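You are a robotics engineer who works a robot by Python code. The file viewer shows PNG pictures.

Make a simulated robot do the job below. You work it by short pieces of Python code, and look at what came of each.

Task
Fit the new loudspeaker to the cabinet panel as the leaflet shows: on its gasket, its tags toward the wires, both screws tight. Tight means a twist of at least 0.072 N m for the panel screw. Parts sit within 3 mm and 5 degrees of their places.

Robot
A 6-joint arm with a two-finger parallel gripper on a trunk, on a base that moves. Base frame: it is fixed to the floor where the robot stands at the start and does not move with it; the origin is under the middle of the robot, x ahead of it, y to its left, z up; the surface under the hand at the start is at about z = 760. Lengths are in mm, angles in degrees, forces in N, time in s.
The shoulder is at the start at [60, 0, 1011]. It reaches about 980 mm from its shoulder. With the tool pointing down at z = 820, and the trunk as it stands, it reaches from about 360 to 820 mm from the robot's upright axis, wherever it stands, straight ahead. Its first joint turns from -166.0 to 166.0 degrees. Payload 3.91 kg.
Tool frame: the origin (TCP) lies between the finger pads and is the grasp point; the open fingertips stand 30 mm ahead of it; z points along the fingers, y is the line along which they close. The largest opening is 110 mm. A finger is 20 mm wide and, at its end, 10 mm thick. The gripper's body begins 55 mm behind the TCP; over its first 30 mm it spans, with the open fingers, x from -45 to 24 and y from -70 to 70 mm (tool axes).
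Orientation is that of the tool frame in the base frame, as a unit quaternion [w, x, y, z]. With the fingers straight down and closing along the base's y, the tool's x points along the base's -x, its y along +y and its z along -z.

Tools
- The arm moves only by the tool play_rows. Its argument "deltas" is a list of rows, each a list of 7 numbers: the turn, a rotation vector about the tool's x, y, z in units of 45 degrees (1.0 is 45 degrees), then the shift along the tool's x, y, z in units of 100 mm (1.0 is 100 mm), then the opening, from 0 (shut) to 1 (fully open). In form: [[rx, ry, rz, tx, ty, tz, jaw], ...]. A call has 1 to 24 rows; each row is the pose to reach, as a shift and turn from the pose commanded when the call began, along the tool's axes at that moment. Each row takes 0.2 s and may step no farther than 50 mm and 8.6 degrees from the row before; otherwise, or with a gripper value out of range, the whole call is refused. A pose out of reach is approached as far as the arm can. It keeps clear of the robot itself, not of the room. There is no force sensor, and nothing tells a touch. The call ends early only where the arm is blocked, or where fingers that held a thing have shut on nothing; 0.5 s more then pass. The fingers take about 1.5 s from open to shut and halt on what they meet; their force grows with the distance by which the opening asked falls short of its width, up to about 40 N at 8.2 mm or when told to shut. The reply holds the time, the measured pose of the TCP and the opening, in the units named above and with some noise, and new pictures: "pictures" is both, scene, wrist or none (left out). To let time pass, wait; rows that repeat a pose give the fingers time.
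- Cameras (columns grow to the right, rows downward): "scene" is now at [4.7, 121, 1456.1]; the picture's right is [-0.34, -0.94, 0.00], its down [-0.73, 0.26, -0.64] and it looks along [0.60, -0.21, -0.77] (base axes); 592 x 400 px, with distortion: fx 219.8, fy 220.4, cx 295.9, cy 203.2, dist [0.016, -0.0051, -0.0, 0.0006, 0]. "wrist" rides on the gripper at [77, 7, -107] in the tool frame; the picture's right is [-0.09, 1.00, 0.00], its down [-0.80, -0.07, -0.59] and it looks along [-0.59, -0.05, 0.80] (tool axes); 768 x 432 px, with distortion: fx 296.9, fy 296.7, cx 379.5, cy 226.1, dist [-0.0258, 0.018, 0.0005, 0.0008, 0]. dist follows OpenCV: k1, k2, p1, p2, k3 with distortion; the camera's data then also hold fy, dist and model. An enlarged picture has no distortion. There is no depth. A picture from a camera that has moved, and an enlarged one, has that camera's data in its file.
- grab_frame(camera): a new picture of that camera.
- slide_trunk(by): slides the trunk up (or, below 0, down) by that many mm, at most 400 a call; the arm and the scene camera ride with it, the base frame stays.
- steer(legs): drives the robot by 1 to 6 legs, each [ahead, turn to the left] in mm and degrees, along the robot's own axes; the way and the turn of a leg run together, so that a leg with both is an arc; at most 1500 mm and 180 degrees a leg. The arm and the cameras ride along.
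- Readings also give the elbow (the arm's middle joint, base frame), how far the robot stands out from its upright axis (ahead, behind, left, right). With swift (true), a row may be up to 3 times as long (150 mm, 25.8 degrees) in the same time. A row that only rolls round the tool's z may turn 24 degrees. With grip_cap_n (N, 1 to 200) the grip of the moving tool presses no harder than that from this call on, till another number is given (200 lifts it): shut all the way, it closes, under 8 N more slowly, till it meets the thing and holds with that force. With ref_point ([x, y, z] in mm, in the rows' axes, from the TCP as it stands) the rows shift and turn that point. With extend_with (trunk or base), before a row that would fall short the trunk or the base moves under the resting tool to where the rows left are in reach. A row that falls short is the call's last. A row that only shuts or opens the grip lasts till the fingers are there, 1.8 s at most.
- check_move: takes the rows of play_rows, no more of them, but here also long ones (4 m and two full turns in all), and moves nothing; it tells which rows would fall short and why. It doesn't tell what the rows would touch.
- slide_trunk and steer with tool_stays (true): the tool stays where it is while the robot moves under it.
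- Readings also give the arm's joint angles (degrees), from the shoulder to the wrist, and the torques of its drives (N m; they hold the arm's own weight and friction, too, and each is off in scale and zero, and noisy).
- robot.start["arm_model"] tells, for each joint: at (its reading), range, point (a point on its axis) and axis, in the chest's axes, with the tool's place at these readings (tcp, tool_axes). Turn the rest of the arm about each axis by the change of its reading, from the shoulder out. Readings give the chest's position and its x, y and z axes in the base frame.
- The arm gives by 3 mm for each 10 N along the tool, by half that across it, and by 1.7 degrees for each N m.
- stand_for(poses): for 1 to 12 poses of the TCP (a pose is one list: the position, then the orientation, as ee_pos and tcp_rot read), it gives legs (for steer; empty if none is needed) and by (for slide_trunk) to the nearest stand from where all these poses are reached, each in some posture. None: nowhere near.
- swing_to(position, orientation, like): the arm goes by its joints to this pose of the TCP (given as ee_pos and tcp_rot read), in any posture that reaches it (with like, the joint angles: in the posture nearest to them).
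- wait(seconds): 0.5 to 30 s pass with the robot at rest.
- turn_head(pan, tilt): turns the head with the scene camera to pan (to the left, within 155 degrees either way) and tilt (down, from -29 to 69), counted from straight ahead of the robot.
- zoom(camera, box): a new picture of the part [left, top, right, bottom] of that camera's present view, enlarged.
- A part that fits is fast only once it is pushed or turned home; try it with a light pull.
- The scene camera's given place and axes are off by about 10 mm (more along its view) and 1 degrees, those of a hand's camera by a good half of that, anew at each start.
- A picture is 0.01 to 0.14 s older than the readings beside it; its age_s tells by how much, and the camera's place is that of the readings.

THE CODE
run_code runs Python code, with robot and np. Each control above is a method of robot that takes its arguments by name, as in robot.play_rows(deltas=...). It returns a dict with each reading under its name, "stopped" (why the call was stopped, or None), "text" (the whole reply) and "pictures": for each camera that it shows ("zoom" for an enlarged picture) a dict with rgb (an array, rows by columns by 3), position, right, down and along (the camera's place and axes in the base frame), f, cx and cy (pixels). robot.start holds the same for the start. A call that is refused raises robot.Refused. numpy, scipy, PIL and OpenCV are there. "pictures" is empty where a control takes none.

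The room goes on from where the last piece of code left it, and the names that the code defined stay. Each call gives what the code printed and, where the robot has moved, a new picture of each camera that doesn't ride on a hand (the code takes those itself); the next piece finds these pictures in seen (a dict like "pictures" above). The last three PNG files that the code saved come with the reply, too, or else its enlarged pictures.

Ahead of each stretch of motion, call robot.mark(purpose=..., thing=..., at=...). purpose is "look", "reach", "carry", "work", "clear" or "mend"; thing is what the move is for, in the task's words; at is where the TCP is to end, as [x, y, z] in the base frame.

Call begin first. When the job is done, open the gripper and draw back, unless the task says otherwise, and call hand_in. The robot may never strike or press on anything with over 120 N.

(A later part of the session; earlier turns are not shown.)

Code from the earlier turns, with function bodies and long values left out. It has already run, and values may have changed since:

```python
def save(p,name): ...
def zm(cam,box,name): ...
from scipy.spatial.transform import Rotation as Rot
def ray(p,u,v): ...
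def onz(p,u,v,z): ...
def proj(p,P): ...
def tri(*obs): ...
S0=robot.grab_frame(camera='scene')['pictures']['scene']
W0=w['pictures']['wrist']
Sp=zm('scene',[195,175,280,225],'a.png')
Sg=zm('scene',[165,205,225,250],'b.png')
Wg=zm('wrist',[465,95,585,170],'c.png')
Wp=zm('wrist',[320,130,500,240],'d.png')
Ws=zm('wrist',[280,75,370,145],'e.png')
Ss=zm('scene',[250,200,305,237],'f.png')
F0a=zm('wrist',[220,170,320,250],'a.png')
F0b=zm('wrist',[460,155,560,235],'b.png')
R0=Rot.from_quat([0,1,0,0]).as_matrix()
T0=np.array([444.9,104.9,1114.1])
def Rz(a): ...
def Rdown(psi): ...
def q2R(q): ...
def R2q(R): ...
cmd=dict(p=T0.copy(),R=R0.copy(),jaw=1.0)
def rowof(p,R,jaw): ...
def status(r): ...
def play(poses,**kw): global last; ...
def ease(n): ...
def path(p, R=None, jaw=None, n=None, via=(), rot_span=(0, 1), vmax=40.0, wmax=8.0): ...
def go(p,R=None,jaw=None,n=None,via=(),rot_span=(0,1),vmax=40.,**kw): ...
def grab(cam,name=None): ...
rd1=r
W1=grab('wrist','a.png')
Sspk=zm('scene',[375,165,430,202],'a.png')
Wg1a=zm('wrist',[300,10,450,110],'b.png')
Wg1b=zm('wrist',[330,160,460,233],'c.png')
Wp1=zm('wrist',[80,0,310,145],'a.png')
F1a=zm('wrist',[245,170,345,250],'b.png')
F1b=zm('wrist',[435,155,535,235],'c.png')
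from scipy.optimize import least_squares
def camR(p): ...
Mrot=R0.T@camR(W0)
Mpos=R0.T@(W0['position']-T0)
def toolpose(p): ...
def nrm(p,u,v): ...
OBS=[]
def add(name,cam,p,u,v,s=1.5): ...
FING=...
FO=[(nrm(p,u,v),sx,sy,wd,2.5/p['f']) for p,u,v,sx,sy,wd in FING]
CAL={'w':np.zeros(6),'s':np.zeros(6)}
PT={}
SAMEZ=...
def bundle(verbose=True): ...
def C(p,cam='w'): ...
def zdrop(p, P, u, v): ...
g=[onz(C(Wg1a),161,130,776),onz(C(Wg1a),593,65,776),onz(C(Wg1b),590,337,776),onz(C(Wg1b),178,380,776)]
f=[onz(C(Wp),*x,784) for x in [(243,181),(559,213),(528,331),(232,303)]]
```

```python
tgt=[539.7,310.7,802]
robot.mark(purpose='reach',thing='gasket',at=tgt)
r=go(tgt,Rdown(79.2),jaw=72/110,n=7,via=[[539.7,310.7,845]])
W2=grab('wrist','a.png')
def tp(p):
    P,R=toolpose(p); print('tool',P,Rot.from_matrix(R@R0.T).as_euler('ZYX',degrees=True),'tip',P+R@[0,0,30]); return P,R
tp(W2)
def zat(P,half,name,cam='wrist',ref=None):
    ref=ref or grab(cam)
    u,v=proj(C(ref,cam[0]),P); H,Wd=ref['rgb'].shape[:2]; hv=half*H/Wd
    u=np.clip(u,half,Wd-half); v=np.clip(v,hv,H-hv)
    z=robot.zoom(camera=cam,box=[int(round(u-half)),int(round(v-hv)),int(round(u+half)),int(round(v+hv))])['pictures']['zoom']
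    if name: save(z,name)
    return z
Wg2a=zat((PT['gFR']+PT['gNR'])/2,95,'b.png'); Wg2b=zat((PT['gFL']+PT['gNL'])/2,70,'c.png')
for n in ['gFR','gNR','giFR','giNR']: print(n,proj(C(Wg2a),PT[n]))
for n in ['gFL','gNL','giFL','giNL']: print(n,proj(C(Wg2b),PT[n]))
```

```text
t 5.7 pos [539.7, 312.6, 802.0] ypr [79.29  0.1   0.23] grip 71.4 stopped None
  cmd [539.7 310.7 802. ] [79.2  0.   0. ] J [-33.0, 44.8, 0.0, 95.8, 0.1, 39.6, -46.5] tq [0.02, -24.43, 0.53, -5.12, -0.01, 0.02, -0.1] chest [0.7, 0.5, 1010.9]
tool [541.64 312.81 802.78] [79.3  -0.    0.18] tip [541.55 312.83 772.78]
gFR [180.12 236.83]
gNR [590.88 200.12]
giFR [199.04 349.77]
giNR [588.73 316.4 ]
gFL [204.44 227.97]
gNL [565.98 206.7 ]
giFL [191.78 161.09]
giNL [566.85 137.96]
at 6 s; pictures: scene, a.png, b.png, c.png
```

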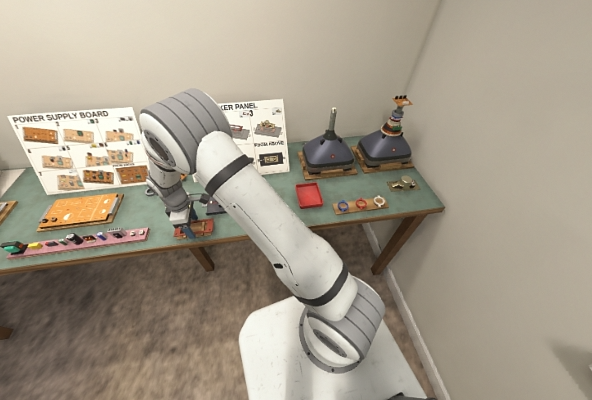

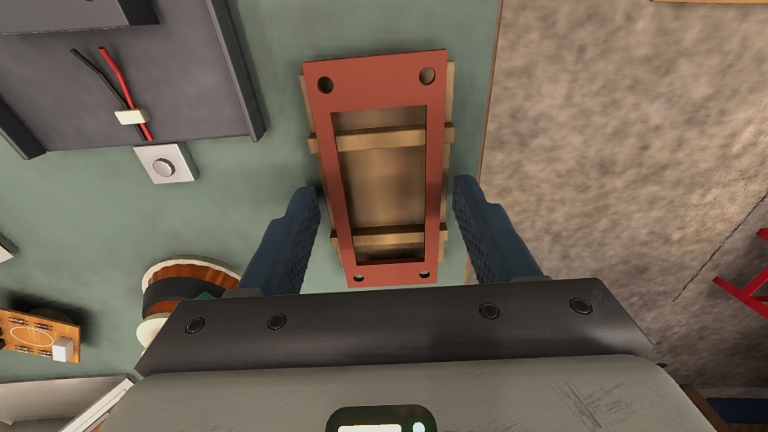

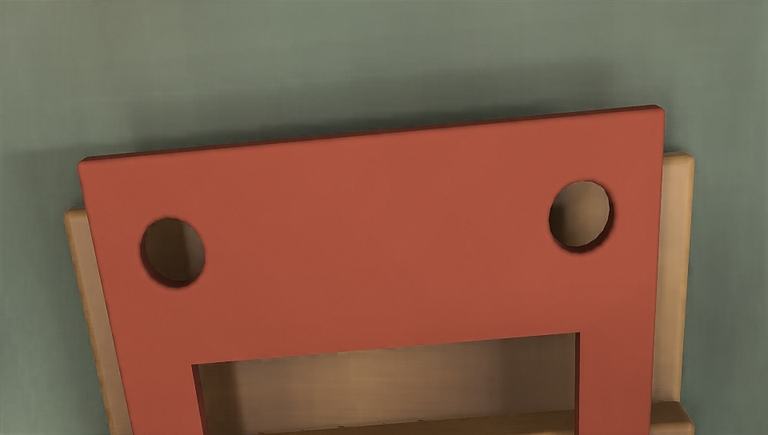

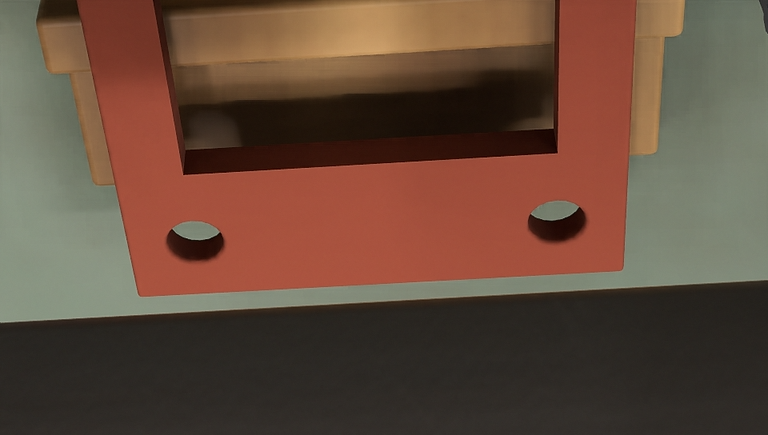

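```python
rd2=r
for n,p,u,v in [('gFR',Wg2a,172,253),('gNR',Wg2a,582,216),('giFR',Wg2a,191,364),('giNR',Wg2a,580,332),('gFL',Wg2b,195,241),('gNL',Wg2b,556,220),('giFL',Wg2b,183,175),('giNL',Wg2b,557,152)]:
    add(n,'w',p,u,v)
Wp2=zm('wrist',[40,0,300,195],'a.png')
bundle()
```

```text
2.20 times; it has an f, cx and cy of its own (435, 768, 3)
w [ -0.7   -0.9   -0.19  -0.77  -3.23 -15.94] [0.07 0.15 0.09 0.55 0.37 1.46] 
s [-0.22  1.13  0.65 -0.39  0.53 -6.25] [0.36 0.38 0.21 5.56 5.52 3.06] 
finger [10.35 30.04  4.51] rms 0.9459927946793706
blk [639.33 206.75 786.16] [1.4  0.91 2.49] [1.8, 0.4, 0.2]
boltL [646.44 260.19 780.06] [2.1  1.09 3.42] [0.3, 0.1, 0.4]
boltR [597.36  11.8  780.06] [2.13 1.2  3.42] [0.8, 0.4]
gFL [569.82 355.98 789.48] [0.38 0.79 1.34] [1.8, 1.2, 0.2, 2.1]
gFR [547.15 245.25 789.47] [0.49 0.69 1.34] [0.6, 1.0, 0.7, 0.4]
gNL [529.02 363.84 789.46] [0.33 0.76 1.34] [2.6, 0.9, 0.9, 2.2]
gNR [506.72 253.38 789.46] [0.48 0.63 1.34] [1.5, 1.0, 0.4, 1.4]
giFL [567.76 345.55 789.48] [0.36 0.79 1.34] [1.1, 1.1, 0.3, 1.9]
giFR [549.38 255.98 789.47] [0.47 0.7  1.34] [0.7, 1.1, 0.4, 0.4]
giNL [526.9  353.36 789.46] [0.32 0.74 1.34] [2.1, 0.8, 0.6, 2.2]
giNR [508.94 264.12 789.46] [0.47 0.64 1.34] [0.9, 1.7, 0.9, 1.3]
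hFR [631.66  76.76 795.96] [3.15 1.02 4.57] [0.4, 0.2]
hNL [612.35 196.18 795.96] [2.94 1.21 4.57] [0.4, 0.2]
pinFL [651.57 187.81 807.16] [1.5  0.95 2.35] [1.6, 0.3, 0.2]
pinNR [588.92  84.89 807.16] [1.51 0.85 2.35] [0.9, 0.3]
red [628.45 208.9  785.48] [1.31 0.88 2.5 ] [2.0, 0.5, 0.6]
scrL [477.15  32.08 791.66] [1.25 0.8  3.18] [0.3, 0.1]
scrR [470.11  -3.03 791.66] [1.27 0.96 3.18] [0.2, 0.1]
tab1 [636.2  271.48 777.97] [1.26 1.02 2.38] [0.5, 0.2, 0.4]
tab2 [659.   267.04 777.97] [1.47 1.05 2.38] [2.1, 0.6, 0.1]
tab3 [654.88 246.5  777.97] [1.43 0.98 2.38] [1.7, 0.5, 0.4]
tab4 [631.78 251.09 777.97] [1.24 0.94 2.38] [0.8, 0.3, 0.4]
fing res [ 0.39 -0.    1.15 -0.85 -2.86 -0.01 -2.55  0.64 -3.44  0.43 -2.41 -0.23
  0.26  0.    0.87  0.54]
at 6 s; pictures: a.png
```

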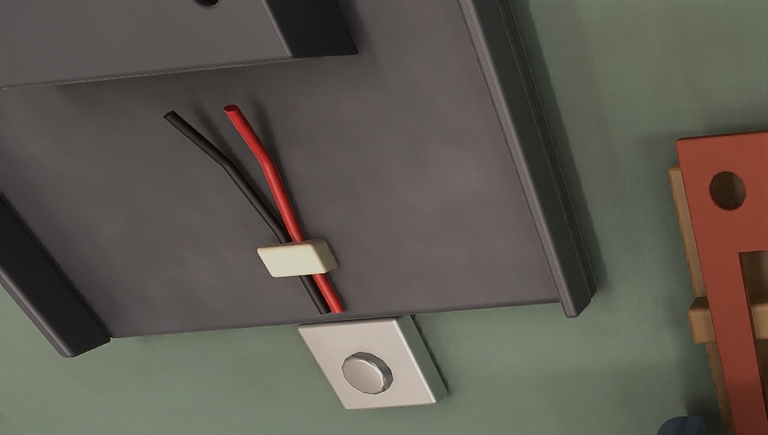

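```python
for n,u,v in [('red',231,108),('blk',169,115),('tab1',437,403),('tab2',346,409),('tab3',298,325),('tab4',397,318),('boltL',363,376)]: add(n,'w',Wp2,u,v)
Mpos=np.array([77,7,-107.])
VIEW={}
def vkey(pc): return tuple(np.round(pc,1))
def regview(p,r,cp=None,cR=None):
    VIEW[vkey(p['position'])]=dict(Rc=camR(p),pc=np.array(p['position'],float),ee=np.array(r['ee_pos'],float),Re=q2R(r['tcp_rot']),cp=cp,cR=cR)
regview(W0,robot.start); regview(W1,rd1,np.array([543,316,870.]),Rdown(77)); regview(W2,rd2,cmd['p'].copy(),cmd['R'].copy())
rv2=lambda v: Rot.from_rotvec(v,degrees=True).as_matrix()
lg=lambda R: Rot.from_matrix(R).as_rotvec(degrees=True)
DIST=[]
def bundle(verbose=True):
    names=sorted({o[0] for o in OBS}); idx={n:i for i,n in enumerate(names)}
    vk=list(VIEW); vi={k:i for i,k in enumerate(vk)}; nv=len(vk); o0=15+6*nv
    P0=[]
    for n in names:
        if n in PT: P0.append(PT[n]); continue
        o=[o for o in OBS if o[0]==n][0]; d=o[2]@np.r_[o[4],1]; P0.append(o[3]+d*(780-o[3][2])/d[2])
    x0=np.r_[CAL['w'],CAL['s'],10,30,0,np.zeros(6*nv),np.ravel(P0)]
    def res(x):
        D={'w':(rv2(x[:3]),x[3:6]),'s':(rv2(x[6:9]),x[9:12])}
        P=x[o0:].reshape(-1,3); V=x[15:o0].reshape(-1,6); r=[]; rr=[]; cams={}
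        for k in vk:
            v=VIEW[k]; d=V[vi[k]]
            Rt0=v['Rc']@Mrot.T; pt=v['pc']-Rt0@Mpos+d[3:]; Rt=rv2(d[:3])@Rt0
            cams[k]=(Rt@Mrot,pt+Rt@Mpos); v['fit']=(pt,Rt)
            rr+=list(d[:3]/0.1)+list(d[3:]/0.7)+list((pt-v['ee'])/0.7)+list(lg(Rt@v['Re'].T)/0.15)
            if v['cp'] is not None: rr+=list((pt-v['cp'])/1.0)
        for n,c,Rc,pc,xy,s in OBS:
            if c=='w': Rc,pc=cams[vkey(pc)]
            q=D[c][0].T@(Rc.T@(P[idx[n]]-pc)-D[c][1]); r+=list((q[:2]/q[2]-xy)/s)
        for xy,sx,sy,wd,s in FO:
            q=D['w'][0].T@(Mrot.T@(np.array([sx*x[12],sy*(wd/2+x[14]),x[13]])-Mpos)-D['w'][1]); r+=list((q[:2]/q[2]-xy)/s)
        r+=list(x[:3]/0.6)+list(x[3:6]/6)+list(x[6:9]/1)+list(x[9:12]/12)+[(x[12]-10)/1,(x[13]-30)/0.5,x[14]/0.7]
        for g in SAMEZ:
            z=np.array([P[idx[n],2] for n in g if n in idx]); r+=list((z-z.mean())/0.1)
        for a,b,L,s in DIST: r.append((np.linalg.norm((P[idx[a]]-P[idx[b]])[:2])-L)/s)
        return np.array(r+rr)
    s=least_squares(res,x0,loss='soft_l1',f_scale=2); x=s.x; res(x)
    sd=np.sqrt(np.diag(np.linalg.pinv(s.jac.T@s.jac)))
    CAL['w']=x[:6];CAL['s']=x[6:12]
    for n in names: PT[n]=x[o0+3*idx[n]:o0+3+3*idx[n]]
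    print('w',x[:6],sd[:6],'\ns',x[6:12],sd[6:12],'\nfinger',x[12:15],'rms',np.sqrt(np.mean(s.fun**2)))
    for k in vk: print('view',VIEW[k]['fit'][0],'d',x[15+6*vi[k]:21+6*vi[k]],'ee',VIEW[k]['ee'],'cmd',VIEW[k]['cp'])
    for n in names:
        if verbose is True or (verbose and any(n.startswith(v) for v in verbose)): print(n,PT[n],sd[o0+3*idx[n]:o0+3+3*idx[n]],[round(float(np.hypot(*s.fun[2*i:2*i+2])),1) for i,o in enumerate(OBS) if o[0]==n])
def C(p,cam='w'):
    Rc=camR(p); pc=np.array(p['position'],float)
    v=VIEW.get(vkey(pc))
    if cam=='w' and v and 'fit' in v: pt,Rt=v['fit']; Rc=Rt@Mrot; pc=pt+Rt@Mpos
    R=Rc@rv2(CAL[cam][:3])
    q=dict(p); q['position']=pc+Rc@CAL[cam][3:]; q['right'],q['down'],q['along']=R.T; return q
def CT(p):
    # camera in the tool frame
    R=Mrot@rv2(CAL['w'][:3]); q=dict(p); q['position']=Mpos+Mrot@CAL['w'][3:]; q['right'],q['down'],q['along']=R.T; return q
CAL['w']=np.zeros(6)
bundle()
```

```text
w [ 0.17 -0.01 -0.11 -2.75 -3.33 -2.23] [0.13 0.16 0.09 0.49 0.46 1.45] 
s [-0.38  0.91  0.5  -1.1   6.34 -0.08] [0.33 0.34 0.19 5.14 5.18 2.99] 
finger [ 9.51 29.99  0.54] rms 0.3943752219829185
view [ 444.49  105.5  1113.2 ] d [-0.01  0.03 -0.03  0.19 -0.5   0.7 ] ee [ 444.9  104.9 1114.1] cmd None
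view [542.63 316.06 868.71] d [0.04 0.03 0.01 0.83 0.12 0.99] ee [542.9 315.2 868.8] cmd [543. 316. 870.]
view [539.97 311.7  801.66] d [-0.06  0.01  0.06 -0.47 -0.73  0.48] ee [539.7 312.6 802. ] cmd [539.7 310.7 802. ]
blk [642.72 212.52 771.24] [1.13 0.88 2.  ] [0.3, 0.2, 0.1, 0.2]
boltL [647.73 266.23 767.27] [1.45 0.99 2.36] [1.0, 0.3, 0.3, 0.3]
boltR [598.38  17.3  767.27] [1.48 1.07 2.37] [0.1, 0.1]
gFL [570.73 362.48 775.71] [0.48 1.   1.6 ] [0.3, 0.3, 0.3, 0.2]
gFR [549.05 250.87 775.71] [0.5  0.77 1.6 ] [0.7, 0.0, 0.2, 0.2]
gNL [529.66 370.47 775.7 ] [0.42 1.01 1.6 ] [0.3, 0.1, 0.5, 0.3]
gNR [507.88 258.85 775.71] [0.44 0.75 1.6 ] [0.2, 0.3, 0.5, 0.2]
giFL [568.8  352.02 775.71] [0.47 0.97 1.6 ] [0.5, 0.5, 0.1, 0.2]
giFR [551.2  261.76 775.71] [0.49 0.79 1.6 ] [0.4, 0.1, 0.1, 0.1]
giNL [527.62 359.95 775.7 ] [0.42 0.98 1.6 ] [0.2, 0.1, 0.3, 0.2]
giNR [510.05 269.8  775.71] [0.44 0.77 1.6 ] [1.0, 0.6, 0.9, 0.2]
hFR [632.42  82.06 783.29] [2.74 1.02 4.09] [0.1, 0.1]
hNL [613.35 201.35 783.29] [2.55 1.19 4.08] [0.6, 0.3]
pinFL [655.66 193.57 792.44] [1.3  0.91 2.17] [1.0, 0.4, 0.5]
pinNR [591.41  89.63 792.44] [1.27 0.91 2.17] [0.5, 0.2]
red [631.9  214.55 770.25] [1.1  0.87 2.05] [0.6, 0.2, 0.2, 0.4]
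scrL [480.04  35.83 776.11] [1.12 0.87 3.17] [0.2, 0.1]
scrR [473.11   0.54 776.12] [1.13 1.   3.17] [0.2, 0.1]
tab1 [638.44 277.95 763.5 ] [0.97 0.97 1.93] [0.8, 0.3, 0.3, 0.7]
tab2 [661.32 273.49 763.5 ] [1.1  0.99 1.93] [1.2, 0.9, 0.2, 0.2]
tab3 [657.13 252.65 763.49] [1.07 0.94 1.93] [1.0, 0.3, 0.4, 0.9]
tab4 [634.05 257.21 763.49] [0.95 0.91 1.93] [0.3, 0.3, 0.3, 0.4]
at 6 s; pictures: none, as the robot has not moved
```

```python
tgt=[539.4,310.7,801.0]
robot.mark(purpose='reach',thing='gasket',at=tgt)
Rg=Rdown(79.0)
r=play([(tgt,Rg,66/110),(tgt,Rg,0.0)],grip_cap_n=16,pictures='wrist')
rd3=r
tp(r['pictures']['wrist'])
W3=grab('wrist','a.png'); tp(W3)
Wg3a=zat((PT['gFR']+PT['gNR'])/2,95,'b.png'); Wg3b=zat((PT['gFL']+PT['gNL'])/2+[0,-15,0],100,'c.png')
```

```text
t 7.0 pos [540.1, 311.0, 801.9] ypr [78.97  0.03  0.32] grip 57.1 stopped None
  cmd [539.4 310.7 801. ] [79.  0.  0.] J [-32.9, 44.8, 0.0, 95.9, 0.2, 39.5, -46.1] tq [-0.22, -23.1, 0.52, -5.44, -0.02, -0.04, -0.03] chest [0.7, 0.4, 1010.9]
tool [539.95 310.42 800.92] [78.84  0.04  0.28] tip [539.81 310.43 770.92]
tool [539.95 310.42 800.92] [78.84  0.04  0.28] tip [539.81 310.43 770.92]
at 7 s; pictures: scene, a.png, b.png, c.png
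```

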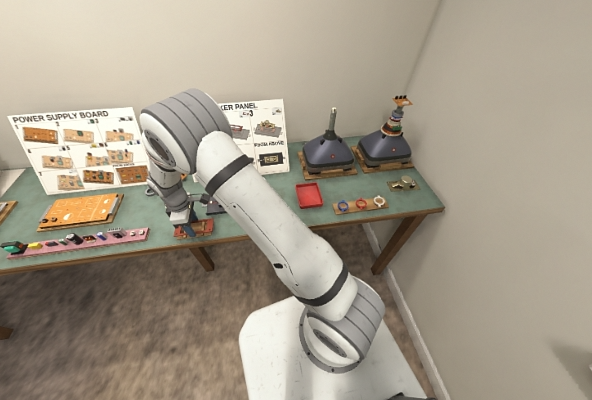

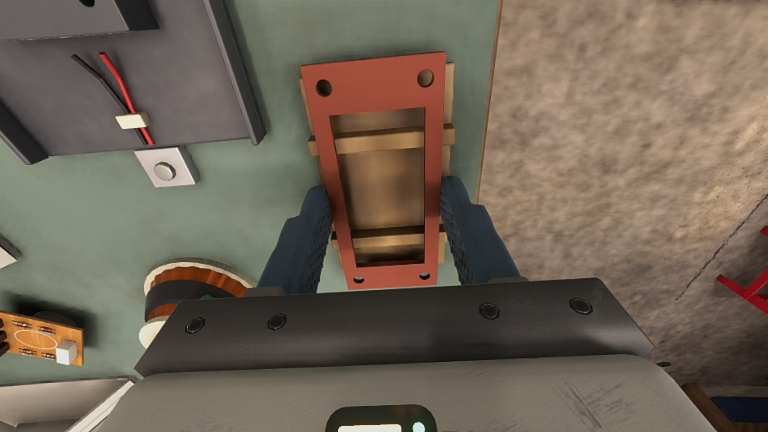

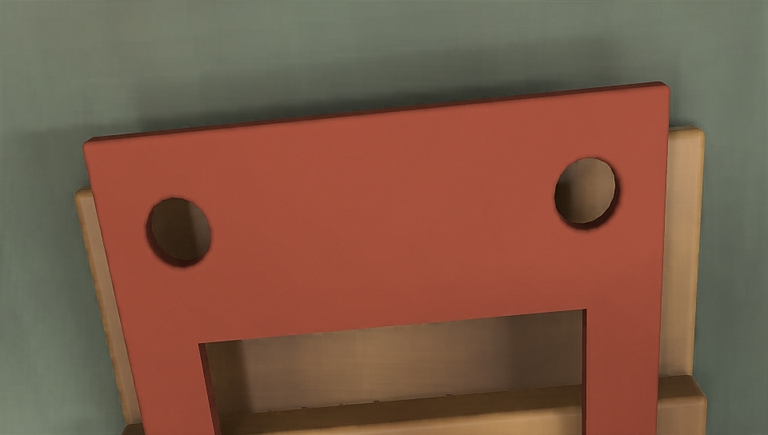

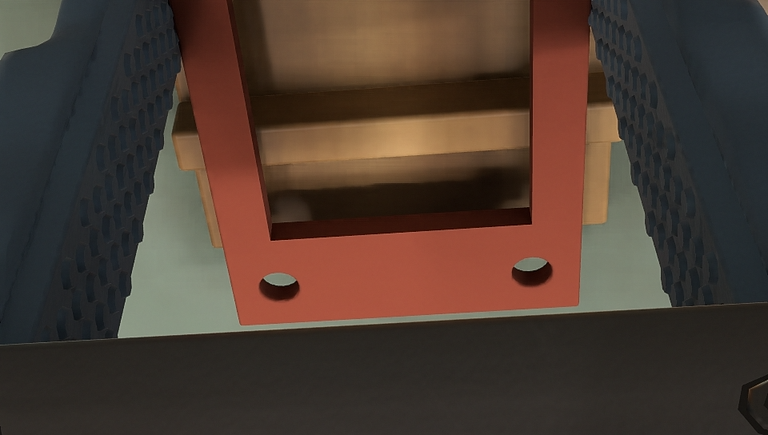

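```python
tgt=[623.3,141.6,840]
robot.mark(purpose='carry',thing='gasket',at=[623.3,141.6,813])
r=go(tgt,Rdown(78.7),n=12,via=[[539.4,310.7,885],[600,190,875]])
rd4=r
W4=grab('wrist','a.png'); tp(W4); regview(W4,r,cmd['p'].copy(),cmd['R'].copy())
W4a=zm('wrist',[280,30,470,137],'b.png'); W4b=zm('wrist',[310,200,470,290],'c.png')
```

```text
t 9.8 pos [624.6, 141.3, 839.8] ypr [78.97  0.03  0.32] grip 57.1 stopped None
  cmd [623.3 141.6 840. ] [78.7  0.   0. ] J [-14.1, 42.1, 0.0, 93.5, 0.0, 44.6, -64.8] tq [-0.36, -24.25, 0.51, -5.97, -0.12, -0.07, -0.06] chest [0.8, 0.4, 1010.9]
tool [622.72 140.34 839.57] [78.87  0.08  0.21] tip [622.6  140.32 809.57]
4.00 times; it has an f, cx and cy of its own (435, 768, 3)
4.79 times; it has an f, cx and cy of its own (435, 768, 3)
at 10 s; pictures: scene, a.png, b.png, c.png
```

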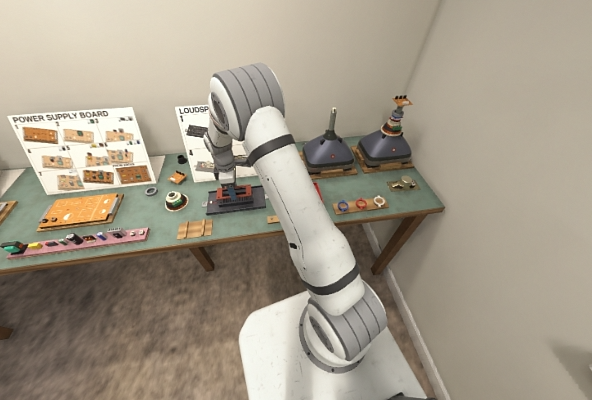

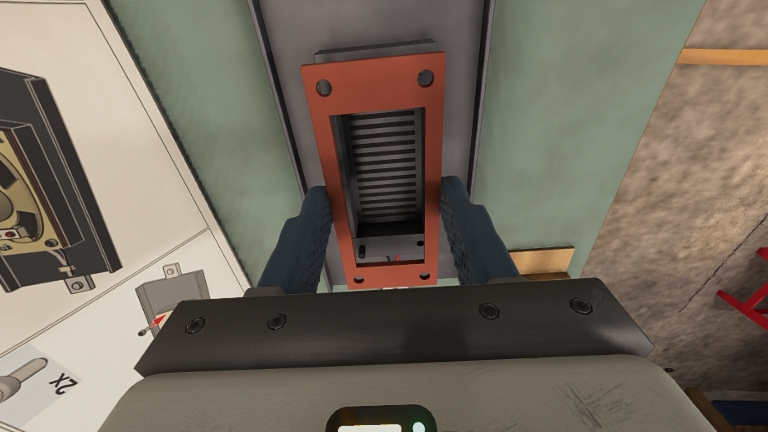

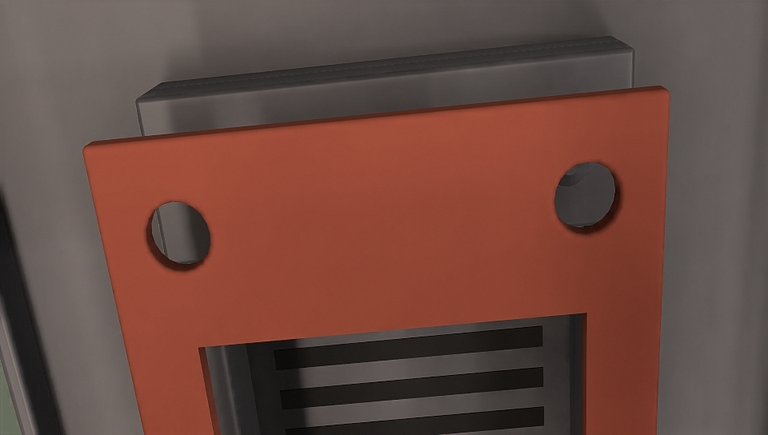

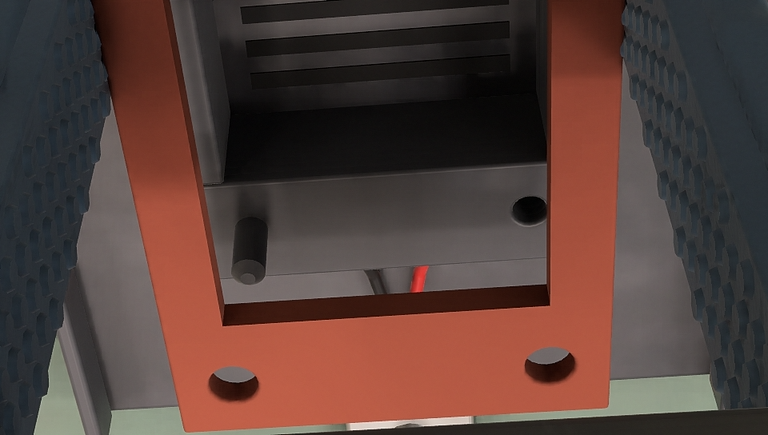

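```python
add('pinFL','w',W4b,248,279); add('hNL','w',W4b,529,210)
add('cFR','w',W4a,137,100); add('cNR','w',W4a,634,49); add('cFR','w',Wp,232,303); add('cNR','w',Wp,243,181); add('cFR','s',Sp,398,128,2); add('cNR','s',Sp,403,203,2)
add('cNL','w',Wp,559,213); add('cNL','w',Wp1,431,60); add('cNL','w',Wp2,293,58); add('cFL','w',Wp,528,331); add('cFL','w',Wp1,127,107)
SAMEZ[2]+=['cFR','cNR','cNL','cFL']
DIST+= [('pinFL','pinNR',121.4,0.3),('hNL','hFR',121.4,0.3),('pinFL','hNL',42,0.15),('pinNR','hFR',42,0.15),('gFL','gFR',114,0.3)]
bundle(['pin','h','c','gF'])
def pnp(obs,x0,fix_tilt=None):
    # obs: (pic,u,v,model xyz); pose in the frame of the given pics
    def res(x):
        R=rv2(x[:3]); r=[]
        for p,u,v,m in obs: r+=list(proj(p,R@np.array(m,float)+x[3:])-[u,v])
        if fix_tilt: r+=list(x[:2]/fix_tilt)
        return np.array(r)
    s=least_squares(res,np.array(x0,float)); return s.x, s.fun
# gasket in the tool frame: tool x toward the camera (right end), tool y toward the robot
gx,gr=pnp([(CT(W4a),178,236,(57,-21,0)),(CT(W4a),587,198,(57,21,0)),(CT(W4b),233,385,(-57,-21,0)),(CT(W4b),550,365,(-57,21,0))],[0,0,0,0,0,25])
print('gasket in tool',gx,gr)
sx,sr=pnp([(CT(W4a),137,100,(66,-29,0)),(CT(W4a),634,49,(66,29,0)),(CT(W4b),529,210,(-57,21,0)),(CT(W4b),248,279,(-57,-21,11)),(CT(W4b),251,230,(-57,-21,0))],[0,0,0,0,0,57],0.3)
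print('seat in tool',sx,sr)
pt,Rt=VIEW[vkey(W4['position'])]['fit']
for n in ['pinFL','pinNR','hNL','hFR']: print(n,Rt.T@(PT[n]-pt),proj(C(W4a),PT[n]))
zm('wrist',[0,180,260,432],'a.png');zm('scene',[205,160,270,215],'b.png');zm('scene',[170,100,230,150],'c.png');
```

```text
w [ 0.2  -0.06 -0.08 -2.6  -3.25 -2.42] [0.12 0.14 0.08 0.43 0.44 1.37] 
s [-0.34  0.96  0.53 -1.51  7.1  -0.71] [0.31 0.33 0.17 4.91 5.02 2.73] 
finger [ 9.52 29.99  0.6 ] rms 0.4257765736762208
view [ 444.42  105.48 1113.29] d [-0.01  0.05 -0.03  0.12 -0.52  0.79] ee [ 444.9  104.9 1114.1] cmd None
view [542.54 315.97 868.66] d [ 0.06  0.03 -0.01  0.74  0.02  0.93] ee [542.9 315.2 868.8] cmd [543. 316. 870.]
view [539.88 311.58 801.58] d [-0.07  0.01  0.06 -0.57 -0.85  0.39] ee [539.7 312.6 802. ] cmd [539.7 310.7 802. ]
view [623.89 141.19 839.82] d [0.03 0.03 0.02 1.17 0.85 0.25] ee [624.6 141.3 839.8] cmd [623.3 141.6 840. ]
cFL [665.2  201.33 782.42] [0.67 0.83 1.42] [1.4, 0.4]
cFR [639.28  70.12 782.41] [0.63 0.76 1.43] [0.2, 1.1, 0.2]
cNL [606.94 212.92 782.41] [0.54 0.74 1.42] [0.8, 0.3, 0.2]
cNR [580.91  81.53 782.41] [0.56 0.71 1.42] [0.1, 0.5, 0.3]
gFL [570.72 362.42 775.6 ] [0.41 0.78 1.39] [0.3, 0.4, 0.3, 0.2]
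gFR [548.89 250.66 775.61] [0.41 0.69 1.4 ] [0.6, 0.1, 0.3, 0.3]
hFR [632.4   81.51 782.42] [0.76 0.83 1.42] [0.5, 0.4]
hNL [613.43 201.35 782.41] [0.5  0.8  1.42] [0.7, 0.5, 0.2]
pinFL [654.66 193.37 793.38] [0.5  0.78 1.39] [0.8, 0.9, 0.6, 0.3]
pinNR [591.19  89.73 793.36] [0.72 0.8  1.4 ] [1.1, 0.9]
gasket in tool [ 0.3  -0.14  0.1   0.14 -0.04 25.42] [ 0.05  0.35  0.07 -0.4   0.18 -0.1  -0.34  0.17]
seat in tool [ 5.7  -2.69  0.1   1.    1.02 52.35] [  1.83   1.05  -5.82  -0.51   6.48  19.48  -0.87 -58.41  -0.72  35.9
  19.    -8.98]
pinFL [-57.17 -20.34  46.3 ] [330.9  919.44]
pinNR [56.76 21.97 46.6 ] [572.79 166.13]
hNL [-57.07  21.61  57.45] [565.84 862.16]
hFR [ 56.86 -20.09  57.37] [224.9  183.56]
1.71 times; it has an f, cx and cy of its own (435, 768, 3)
7.27 times; it has an f, cx and cy of its own (399, 592, 3)
8.02 times; it has an f, cx and cy of its own (399, 592, 3)
at 10 s; pictures: a.png, b.png, c.png
```

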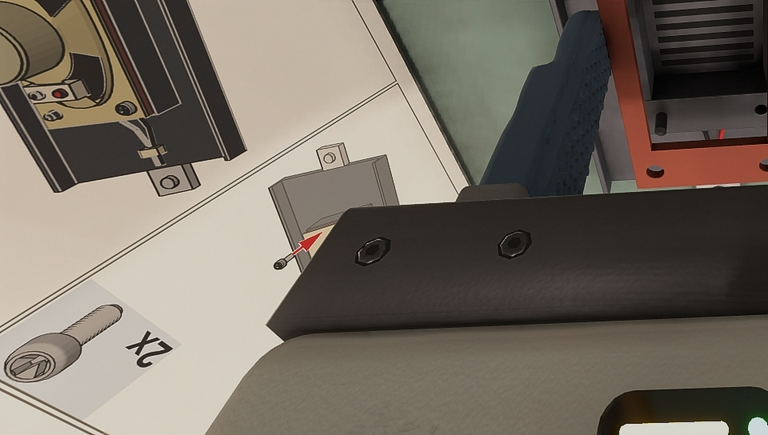

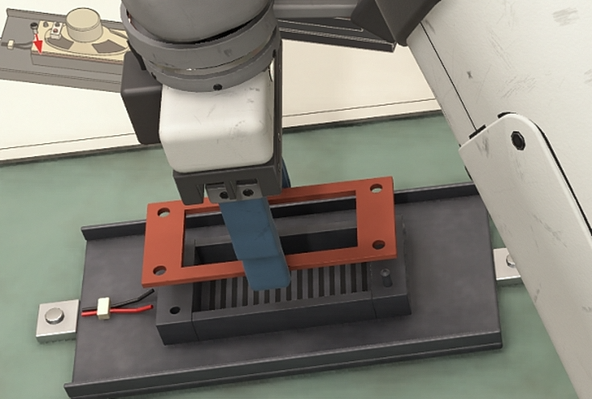

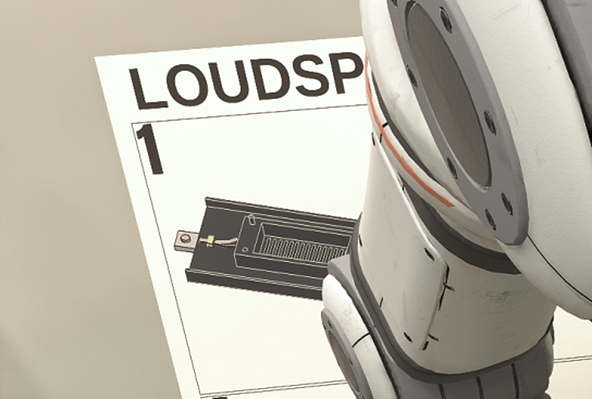

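```python
tgt=cmd['p']+cmd['R']@np.array([-0.3,0.75,0]); tgt[2]=812.6
robot.mark(purpose='carry',thing='gasket',at=tgt.tolist())
r=go(tgt,n=7,via=[[tgt[0],tgt[1],838]])
W5=grab('wrist','a.png'); tp(W5); regview(W5,r,cmd['p'].copy(),cmd['R'].copy())
W5a=zm('wrist',[280,30,470,137],'b.png'); zm('scene',[205,170,270,215],'c.png'); W5b=zm('wrist',[310,200,470,290],'d.png')
```

```text
t 11.4 pos [622.1, 143.1, 814.1] ypr [78.97  0.16 -0.02] grip 57.1 stopped None
  cmd [622.62 142.04 812.6 ] [78.7  0.   0. ] J [-14.2, 44.4, 0.0, 94.0, -0.1, 41.6, -64.7] tq [-0.93, -20.7, 0.52, -3.85, 0.37, 0.33, -0.03] chest [0.7, 0.3, 1011.0]
tool [622.59 142.53 813.78] [79.06  0.09  0.04] tip [622.56 142.49 783.78]
4.00 times; it has an f, cx and cy of its own (435, 768, 3)
8.88 times; it has an f, cx and cy of its own (399, 592, 3)
4.79 times; it has an f, cx and cy of its own (435, 768, 3)
at 11 s; pictures: scene, b.png, c.png, d.png
```

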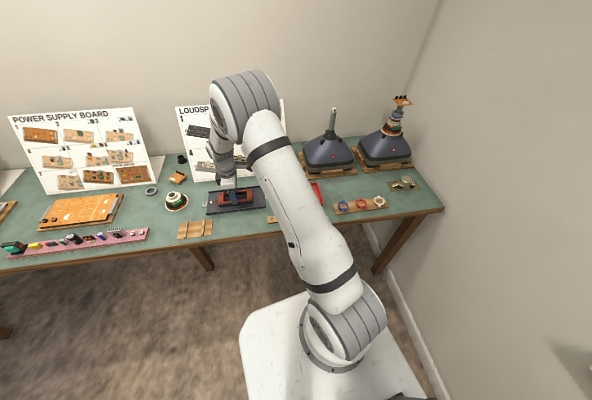

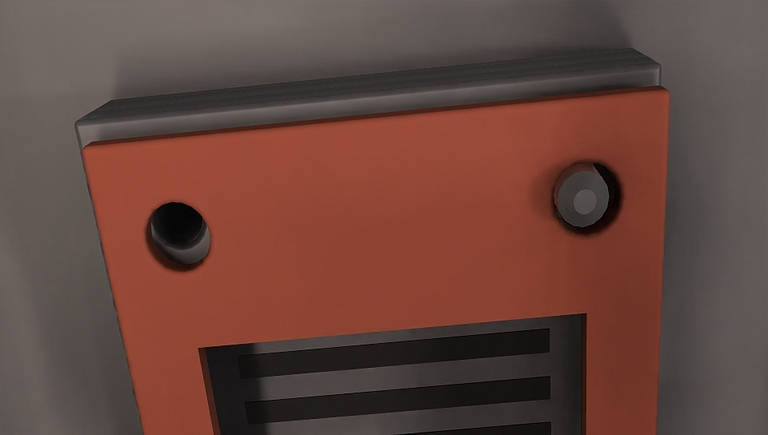

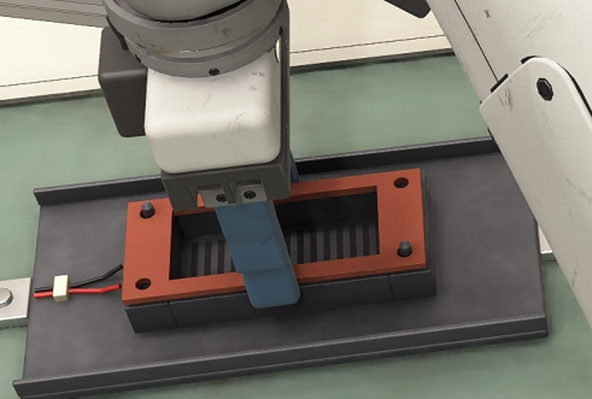

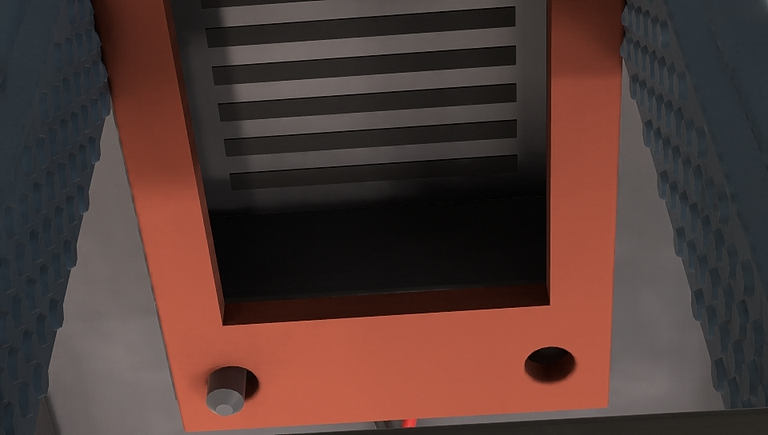

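```python
add('pinFL','w',W5b,225,409); add('pinNR','w',W5a,585,201); add('cFR','w',W5a,76,124); add('cNR','w',W5a,661,66); add('hFR','w',W5a,177,221,3)
VIEW[vkey(W5['position'])]['cp']=cmd['p']+[0,0,1.3]
bundle(['pin','h','c'])
pt,Rt=VIEW[vkey(W5['position'])]['fit']
for n in ['pinFL','pinNR','hNL','hFR']: print(n,Rt.T@(PT[n]-pt))
h=[onz(C(Sspk,'s'),*x,762) for x in [(149,191),(186,268),(462,251),(421,177)]]
print(h,[np.linalg.norm(h[i]-h[(i+1)%4]) for i in range(4)],np.mean(h,0))
c=np.mean(h,0); d=h[0]+h[1]-h[2]-h[3]; print('axis',np.degrees(np.arctan2(d[1],d[0])))
top=zdrop(C(Sspk,'s'),c,343,149); print('magnet top',top, np.linalg.norm(onz(C(Sspk,'s'),285,150,top[2]-1)-onz(C(Sspk,'s'),400,163,top[2]-1)))
Wspk0=None
print('table corner',onz(C(S0,'s'),443,207,760),'wall',onz(C(S0,'s'),422,181,760))
print('crt stands',[onz(C(S0,'s'),*x,770) for x in [(305,179),(358,172),(365,170),(414,166)]])
```

```text
w [ 0.17 -0.06 -0.09 -2.61 -3.31 -2.49] [0.12 0.14 0.08 0.43 0.43 1.37] 
s [-0.34  0.96  0.5  -1.61  6.91 -0.64] [0.31 0.33 0.17 4.91 5.   2.71] 
finger [ 9.53 29.99  0.62] rms 0.42294565351804
view [ 444.43  105.51 1113.27] d [-0.01  0.05 -0.02  0.13 -0.49  0.77] ee [ 444.9  104.9 1114.1] cmd None
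view [542.54 315.98 868.66] d [ 0.06  0.03 -0.01  0.75  0.03  0.94] ee [542.9 315.2 868.8] cmd [543. 316. 870.]
view [539.9  311.62 801.6 ] d [-0.07  0.01  0.06 -0.55 -0.81  0.42] ee [539.7 312.6 802. ] cmd [539.7 310.7 802. ]
view [623.89 141.39 839.78] d [0.03 0.03 0.03 1.18 1.05 0.21] ee [624.6 141.3 839.8] cmd [623.3 141.6 840. ]
view [622.36 142.42 813.96] d [-0.02 -0.01 -0.05 -0.23 -0.11  0.18] ee [622.1 143.1 814.1] cmd [622.62 142.04 813.9 ]
cFL [665.11 201.4  782.62] [0.6  0.81 1.37] [1.5, 0.5]
cFR [639.3   70.3  782.62] [0.5  0.71 1.37] [0.4, 0.9, 0.2, 0.2]
cNL [606.88 212.97 782.61] [0.48 0.72 1.36] [0.8, 0.4, 0.3]
cNR [580.95  81.71 782.62] [0.45 0.67 1.36] [0.2, 0.5, 0.4, 0.2]
hFR [632.75  81.62 782.62] [0.48 0.74 1.36] [0.3, 0.2, 0.4]
hNL [613.37 201.39 782.62] [0.39 0.75 1.36] [0.7, 0.5, 0.2]
pinFL [654.58 193.42 793.51] [0.39 0.76 1.34] [0.7, 1.0, 0.6, 0.4, 0.4]
pinNR [591.47  89.54 793.48] [0.45 0.7  1.35] [1.2, 0.9, 0.1]
pinFL [-56.25 -21.91  20.34]
pinNR [57.77 20.23 20.59]
hNL [-56.23  20.06  31.24]
hFR [ 57.65 -21.8   31.43]
[array([ 491.52, -502.48,  762.  ]), array([ 450.66, -490.6 ,  762.  ]), array([ 420.09, -599.63,  762.  ]), array([ 459.54, -612.03,  762.  ])] [np.float64(42.55195293045688), np.float64(113.23777144113376), np.float64(41.3565435696733), np.float64(114.12034491917603)] [ 455.45 -551.19  762.  ]
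axis 74.03026911575645
magnet top [ 455.89 -550.89  802.12] 43.16017773193638
table corner [ 303.15 -625.51  760.  ] wall [ 450.6  -648.27  760.  ]
crt stands [array([ 633.15, -163.13,  770.  ]), array([ 591.23, -405.4 ,  770.  ]), array([ 591.72, -442.31,  770.  ]), array([ 536.12, -670.04,  770.  ])]
at 11 s; pictures: none, as the robot has not moved
```

```python
print('skirting',onz(C(S0,'s'),382,275,0),onz(C(S0,'s'),436,398,0))
p0=cmd['p'].copy(); tgt=p0+[0,0,55]
robot.mark(purpose='clear',thing='gasket',at=tgt.tolist())
j=68/110
rows=[(p0,cmd['R'],j)]+[(P,R,j) for P,R,_ in path(tgt,n=4)]
r=play(rows)
W6=grab('wrist','a.png'); tp(W6); regview(W6,r,cmd['p'].copy(),cmd['R'].copy())
W6a=zat((PT['hFR']+PT['pinNR'])/2,70,'b.png'); W6b=zat((PT['hNL']+PT['pinFL'])/2,64,'c.png')
ps=path([455.5,-551,878],Rdown(-106),n=24,via=[[540,60,930],[470,-400,940]])
print(robot.check_move(deltas=[rowof([520,-150,920],Rdown(-10),j),rowof([455.5,-551,878],Rdown(-100),j),rowof([455.5,-551,815],Rdown(-100),j)])['text'])
```

```text
skirting [ 320.8  -627.99    0.  ] [-293.5  -514.71    0.  ]
t 13.3 pos [622.1, 141.9, 867.0] ypr [78.8  -0.09 -0.07] grip 68.4 stopped None
  cmd [622.62 142.04 867.6 ] [78.7  0.   0. ] J [-14.2, 39.3, 0.0, 93.7, -0.1, 46.9, -64.5] tq [0.5, -22.85, 0.38, -6.15, -0.08, 0.03, -0.12] chest [0.8, 0.5, 1010.9]
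tool [620.4  141.34 865.63] [78.77  0.12  0.01] tip [620.39 141.27 835.63]
every row is in reach
at 13 s; pictures: scene, a.png, b.png, c.png
```

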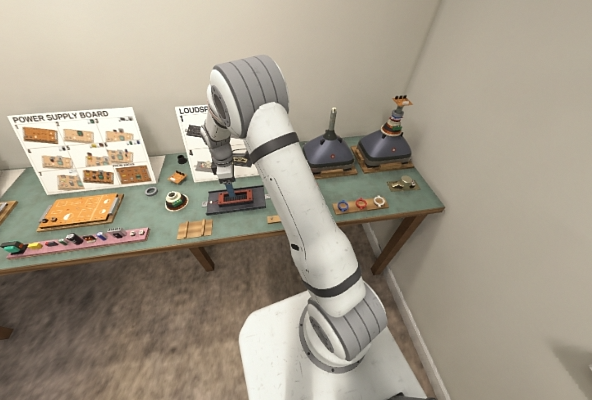

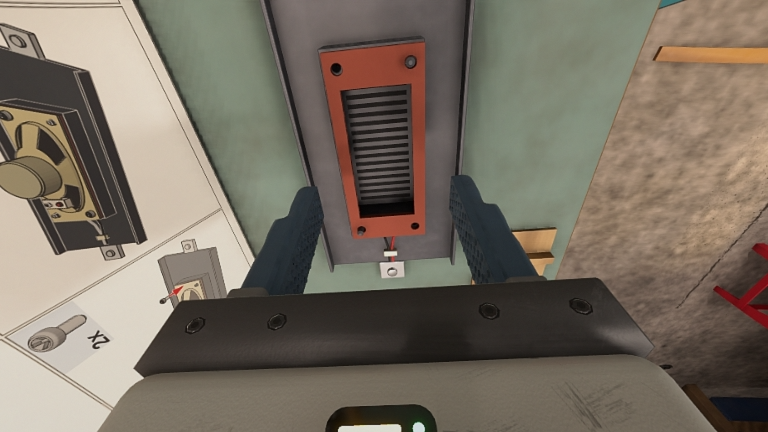

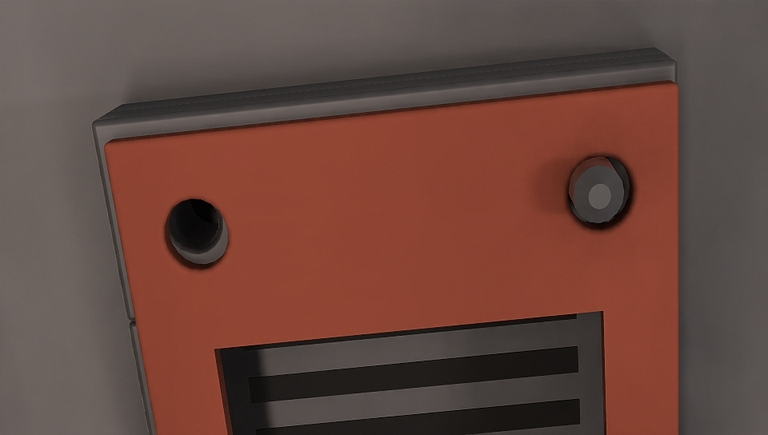

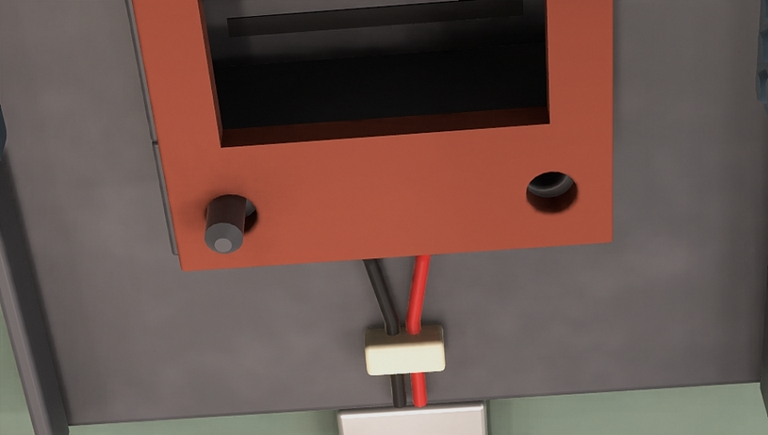

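```python
add('pinFL','w',W6b,224,245); add('pinNR','w',W6a,600,196); add('cFR','w',W6a,93,124); add('cNR','w',W6a,676,62); add('hFR','w',W6a,195,225,3)
def trap(n,k):
    v=np.minimum(1,np.minimum(np.arange(1,n+1),np.arange(n,0,-1))/(k+1)); return np.cumsum(v)/v.sum()
def psi_of(R): return Rot.from_matrix(R@R0.T).as_euler('ZYX',degrees=True)[0]
tgt=[456,-549,872]
ps=path(tgt,n=24,via=[[540,60,930],[470,-400,940]])
rows=[(P,Rdown(78.7+f*(-106-78.7)),68/110) for (P,_,_),f in zip(ps,trap(24,2))]
print(max(np.linalg.norm(a[0]-b[0]) for a,b in zip(rows,rows[1:])))
robot.mark(purpose='reach',thing='loudspeaker',at=tgt)
r=play(rows)
W7=grab('wrist','a.png'); tp(W7); regview(W7,r,cmd['p'].copy(),cmd['R'].copy())
W7a=zat((h[0]+h[1])/2,80,'b.png'); W7b=zat((h[2]+h[3])/2,80,'c.png')
```

```text
47.48944227322618
t 18.6 pos [455.3, -549.8, 871.4] ypr [-105.94    0.16   -0.02] grip 68.4 stopped None
  cmd [ 456. -549.  872.] [-106.    0.    0.] J [54.2, 51.9, 0.0, 67.9, 0.1, 60.3, 51.7] tq [-0.22, -28.33, 0.52, -7.09, -0.11, -0.2, -0.12] chest [0.8, 0.4, 1010.9]
tool [ 455.59 -549.28  870.87] [-105.94    0.1    -0.1 ] tip [ 455.55 -549.21  840.87]
at 19 s; pictures: scene, a.png, b.png, c.png
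```

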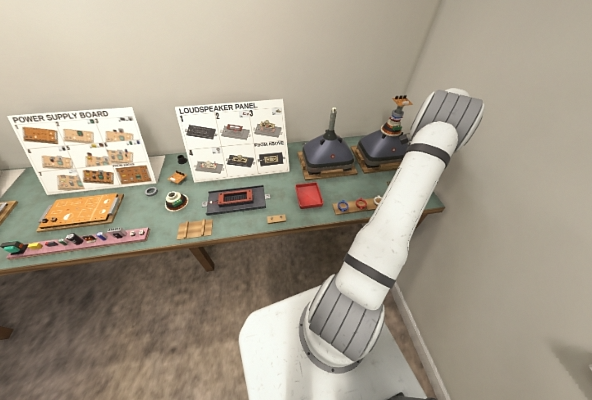

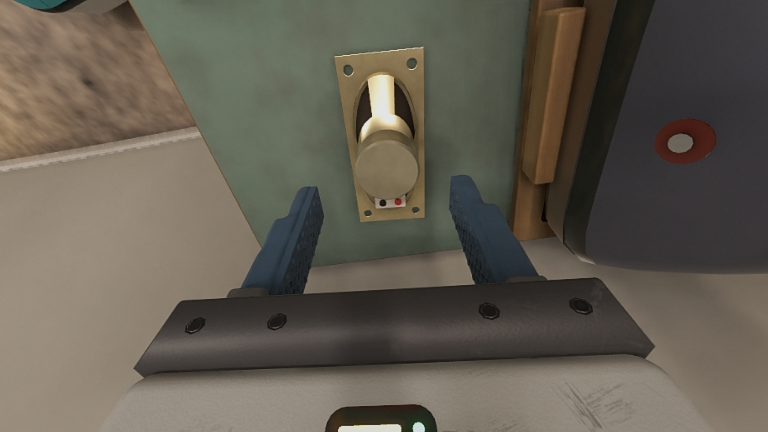

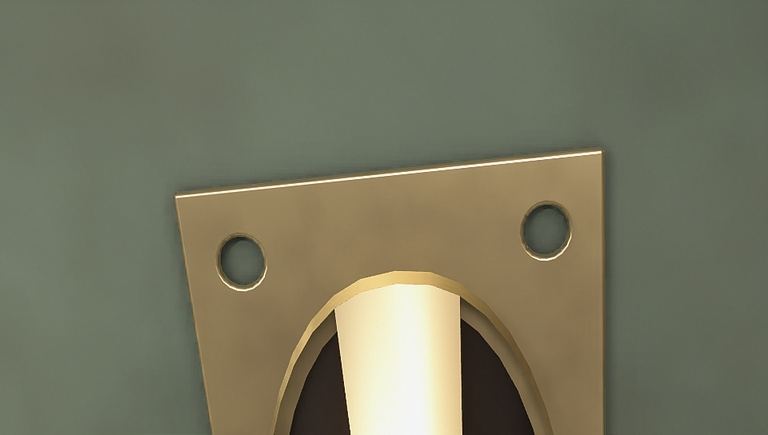

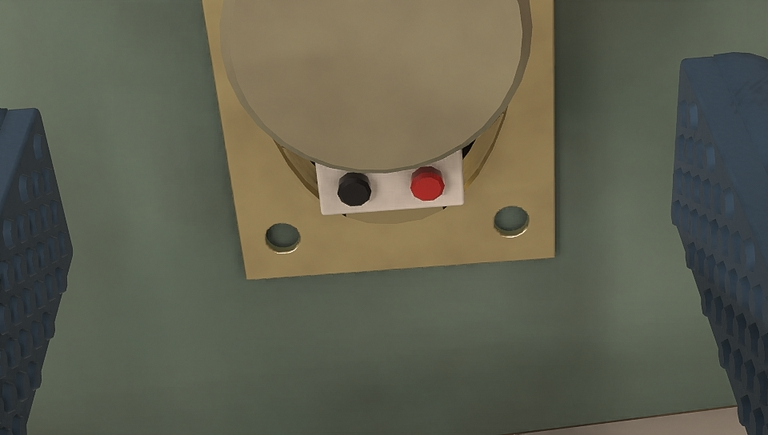

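```python
for n,s,(p,u,v) in [('k0',(149,191),(W7a,547,231)),('k1',(186,268),(W7a,242,262)),('k2',(462,251),(W7b,283,238)),('k3',(421,177),(W7b,511,221)),
   ('kred',(405,172),(W7b,428,187)),('kblk',(417,194),(W7b,354,192)),('kb2',(434,207),(W7b,321,214)),('kb3',(411,165),(W7b,464,205)),
   ('kc0',(121,181),(W7a,603,152)),('kc1',(171,284),(W7a,175,197)),('kc2',(492,264),(W7b,246,280)),('kc3',(430,162),(W7b,555,257))]:
    add(n,'s',Sspk,*s,2.5); add(n,'w',p,u,v)
SAMEZ+=[['k0','k1','k2','k3','kc0','kc1','kc2','kc3'],['kred','kblk'],['kb2','kb3']]
DIST+=[('k0','k3',114,0.3),('k1','k2',114,0.3)]
bundle(['k','pin','h','scr'])
kc=np.mean([PT['k%d'%i] for i in range(4)],0); d=PT['k0']+PT['k1']-PT['k2']-PT['k3']; ka=np.degrees(np.arctan2(d[1],d[0])); print(kc,ka)
for n in ['k0','k1','k2','k3','kc0','kc2','kred','kblk','kb2','kb3']: print(n,Rz(-ka)@(PT[n]-kc))
W7c=zm('wrist',[290,100,480,207],'a.png')
zm('scene',[172,95,292,185],'b.png'); zm('scene',[185,145,255,185],'c.png');
```

```text
w [ 0.17 -0.1  -0.08 -2.51 -3.25 -3.1 ] [0.11 0.13 0.08 0.39 0.43 1.19] 
s [-0.33  1.12  0.49 -3.39  6.67 -2.81] [0.29 0.15 0.07 2.77 4.55 0.98] 
finger [ 9.57 30.    0.81] rms 0.4199754773560876
view [ 444.48  105.4  1113.44] d [-0.02  0.03 -0.02  0.18 -0.6   0.94] ee [ 444.9  104.9 1114.1] cmd None
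view [542.56 316.02 868.67] d [ 0.06  0.03 -0.    0.76  0.07  0.95] ee [542.9 315.2 868.8] cmd [543. 316. 870.]
view [539.93 311.65 801.58] d [-0.07  0.01  0.06 -0.51 -0.78  0.4 ] ee [539.7 312.6 802. ] cmd [539.7 310.7 802. ]
view [623.96 141.3  839.81] d [0.02 0.02 0.04 1.24 0.96 0.24] ee [624.6 141.3 839.8] cmd [623.3 141.6 840. ]
view [622.44 142.33 813.98] d [-0.02 -0.01 -0.04 -0.15 -0.2   0.2 ] ee [622.1 143.1 814.1] cmd [622.62 142.04 813.9 ]
view [621.23 141.79 866.46] d [ 0.06 -0.02 -0.02  0.83  0.45  0.83] ee [622.1 141.9 867. ] cmd [622.62 142.04 867.6 ]
view [ 455.59 -549.34  871.28] d [ 0.02 -0.03 -0.01  0.   -0.06  0.4 ] ee [ 455.3 -549.8  871.4] cmd [ 456. -549.  872.]
hFR [632.72  81.3  783.07] [0.39 0.6  1.24] [0.3, 0.1, 0.5, 0.4]
hNL [613.37 201.07 783.06] [0.35 0.64 1.23] [0.7, 0.5, 0.2]
k0 [ 491.63 -505.85  761.22] [0.53 0.71 1.41] [0.5, 0.1]
k1 [ 451.17 -494.4   761.21] [0.54 0.7  1.41] [0.2, 0.0]
k2 [ 420.31 -604.17  761.22] [0.59 0.77 1.4 ] [0.2, 0.2]
k3 [ 460.56 -615.59  761.22] [0.58 0.78 1.4 ] [1.1, 0.2]
kb2 [ 433.   -591.66  778.32] [0.63 1.06 1.78] [0.2, 0.0]
kb3 [ 455.92 -598.52  778.32] [0.57 1.1  1.78] [0.6, 0.2]
kblk [ 440.14 -588.35  780.39] [0.6  1.05 1.77] [0.2, 0.1]
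kc0 [ 501.29 -499.63  761.21] [0.54 0.7  1.41] [0.6, 0.1]
kc1 [ 446.   -484.01  761.21] [0.55 0.69 1.41] [0.6, 0.1]
kc2 [ 410.2  -610.51  761.22] [0.62 0.87 1.41] [0.3, 0.1]
kc3 [ 465.92 -626.09  761.21] [0.59 0.91 1.41] [0.1, 0.0]
kred [ 451.8  -591.77  780.39] [0.58 1.07 1.78] [0.0, 0.0]
pinFL [654.57 193.08 794.02] [0.34 0.63 1.21] [0.7, 0.9, 0.6, 0.3, 0.3, 0.3]
pinNR [591.44  89.16 793.99] [0.36 0.58 1.22] [1.2, 1.0, 0.2, 0.1]
scrL [479.55  35.34 776.93] [0.92 0.69 2.5 ] [0.2, 0.1]
scrR [472.59   0.02 776.93] [0.92 0.78 2.5 ] [0.3, 0.1]
[ 455.92 -555.    761.22] 74.2462334011735
k0 [ 57.   -21.02   0.  ]
k1 [57.04 21.02 -0.  ]
k2 [-56.99  20.92   0.  ]
k3 [-57.05 -20.92   0.  ]
kc0 [ 65.61 -28.64  -0.  ]
kc2 [-65.83  28.93   0.  ]
kred [-36.51  -6.02  19.17]
kblk [-36.38   6.13  19.17]
kb2 [-41.5   12.1   17.11]
kb3 [-41.88 -11.82  17.1 ]
4.02 times; it has an f, cx and cy of its own (435, 768, 3)
4.46 times; it has an f, cx and cy of its own (399, 592, 3)
8.49 times; it has an f, cx and cy of its own (399, 592, 3)
at 19 s; pictures: a.png, b.png, c.png
```

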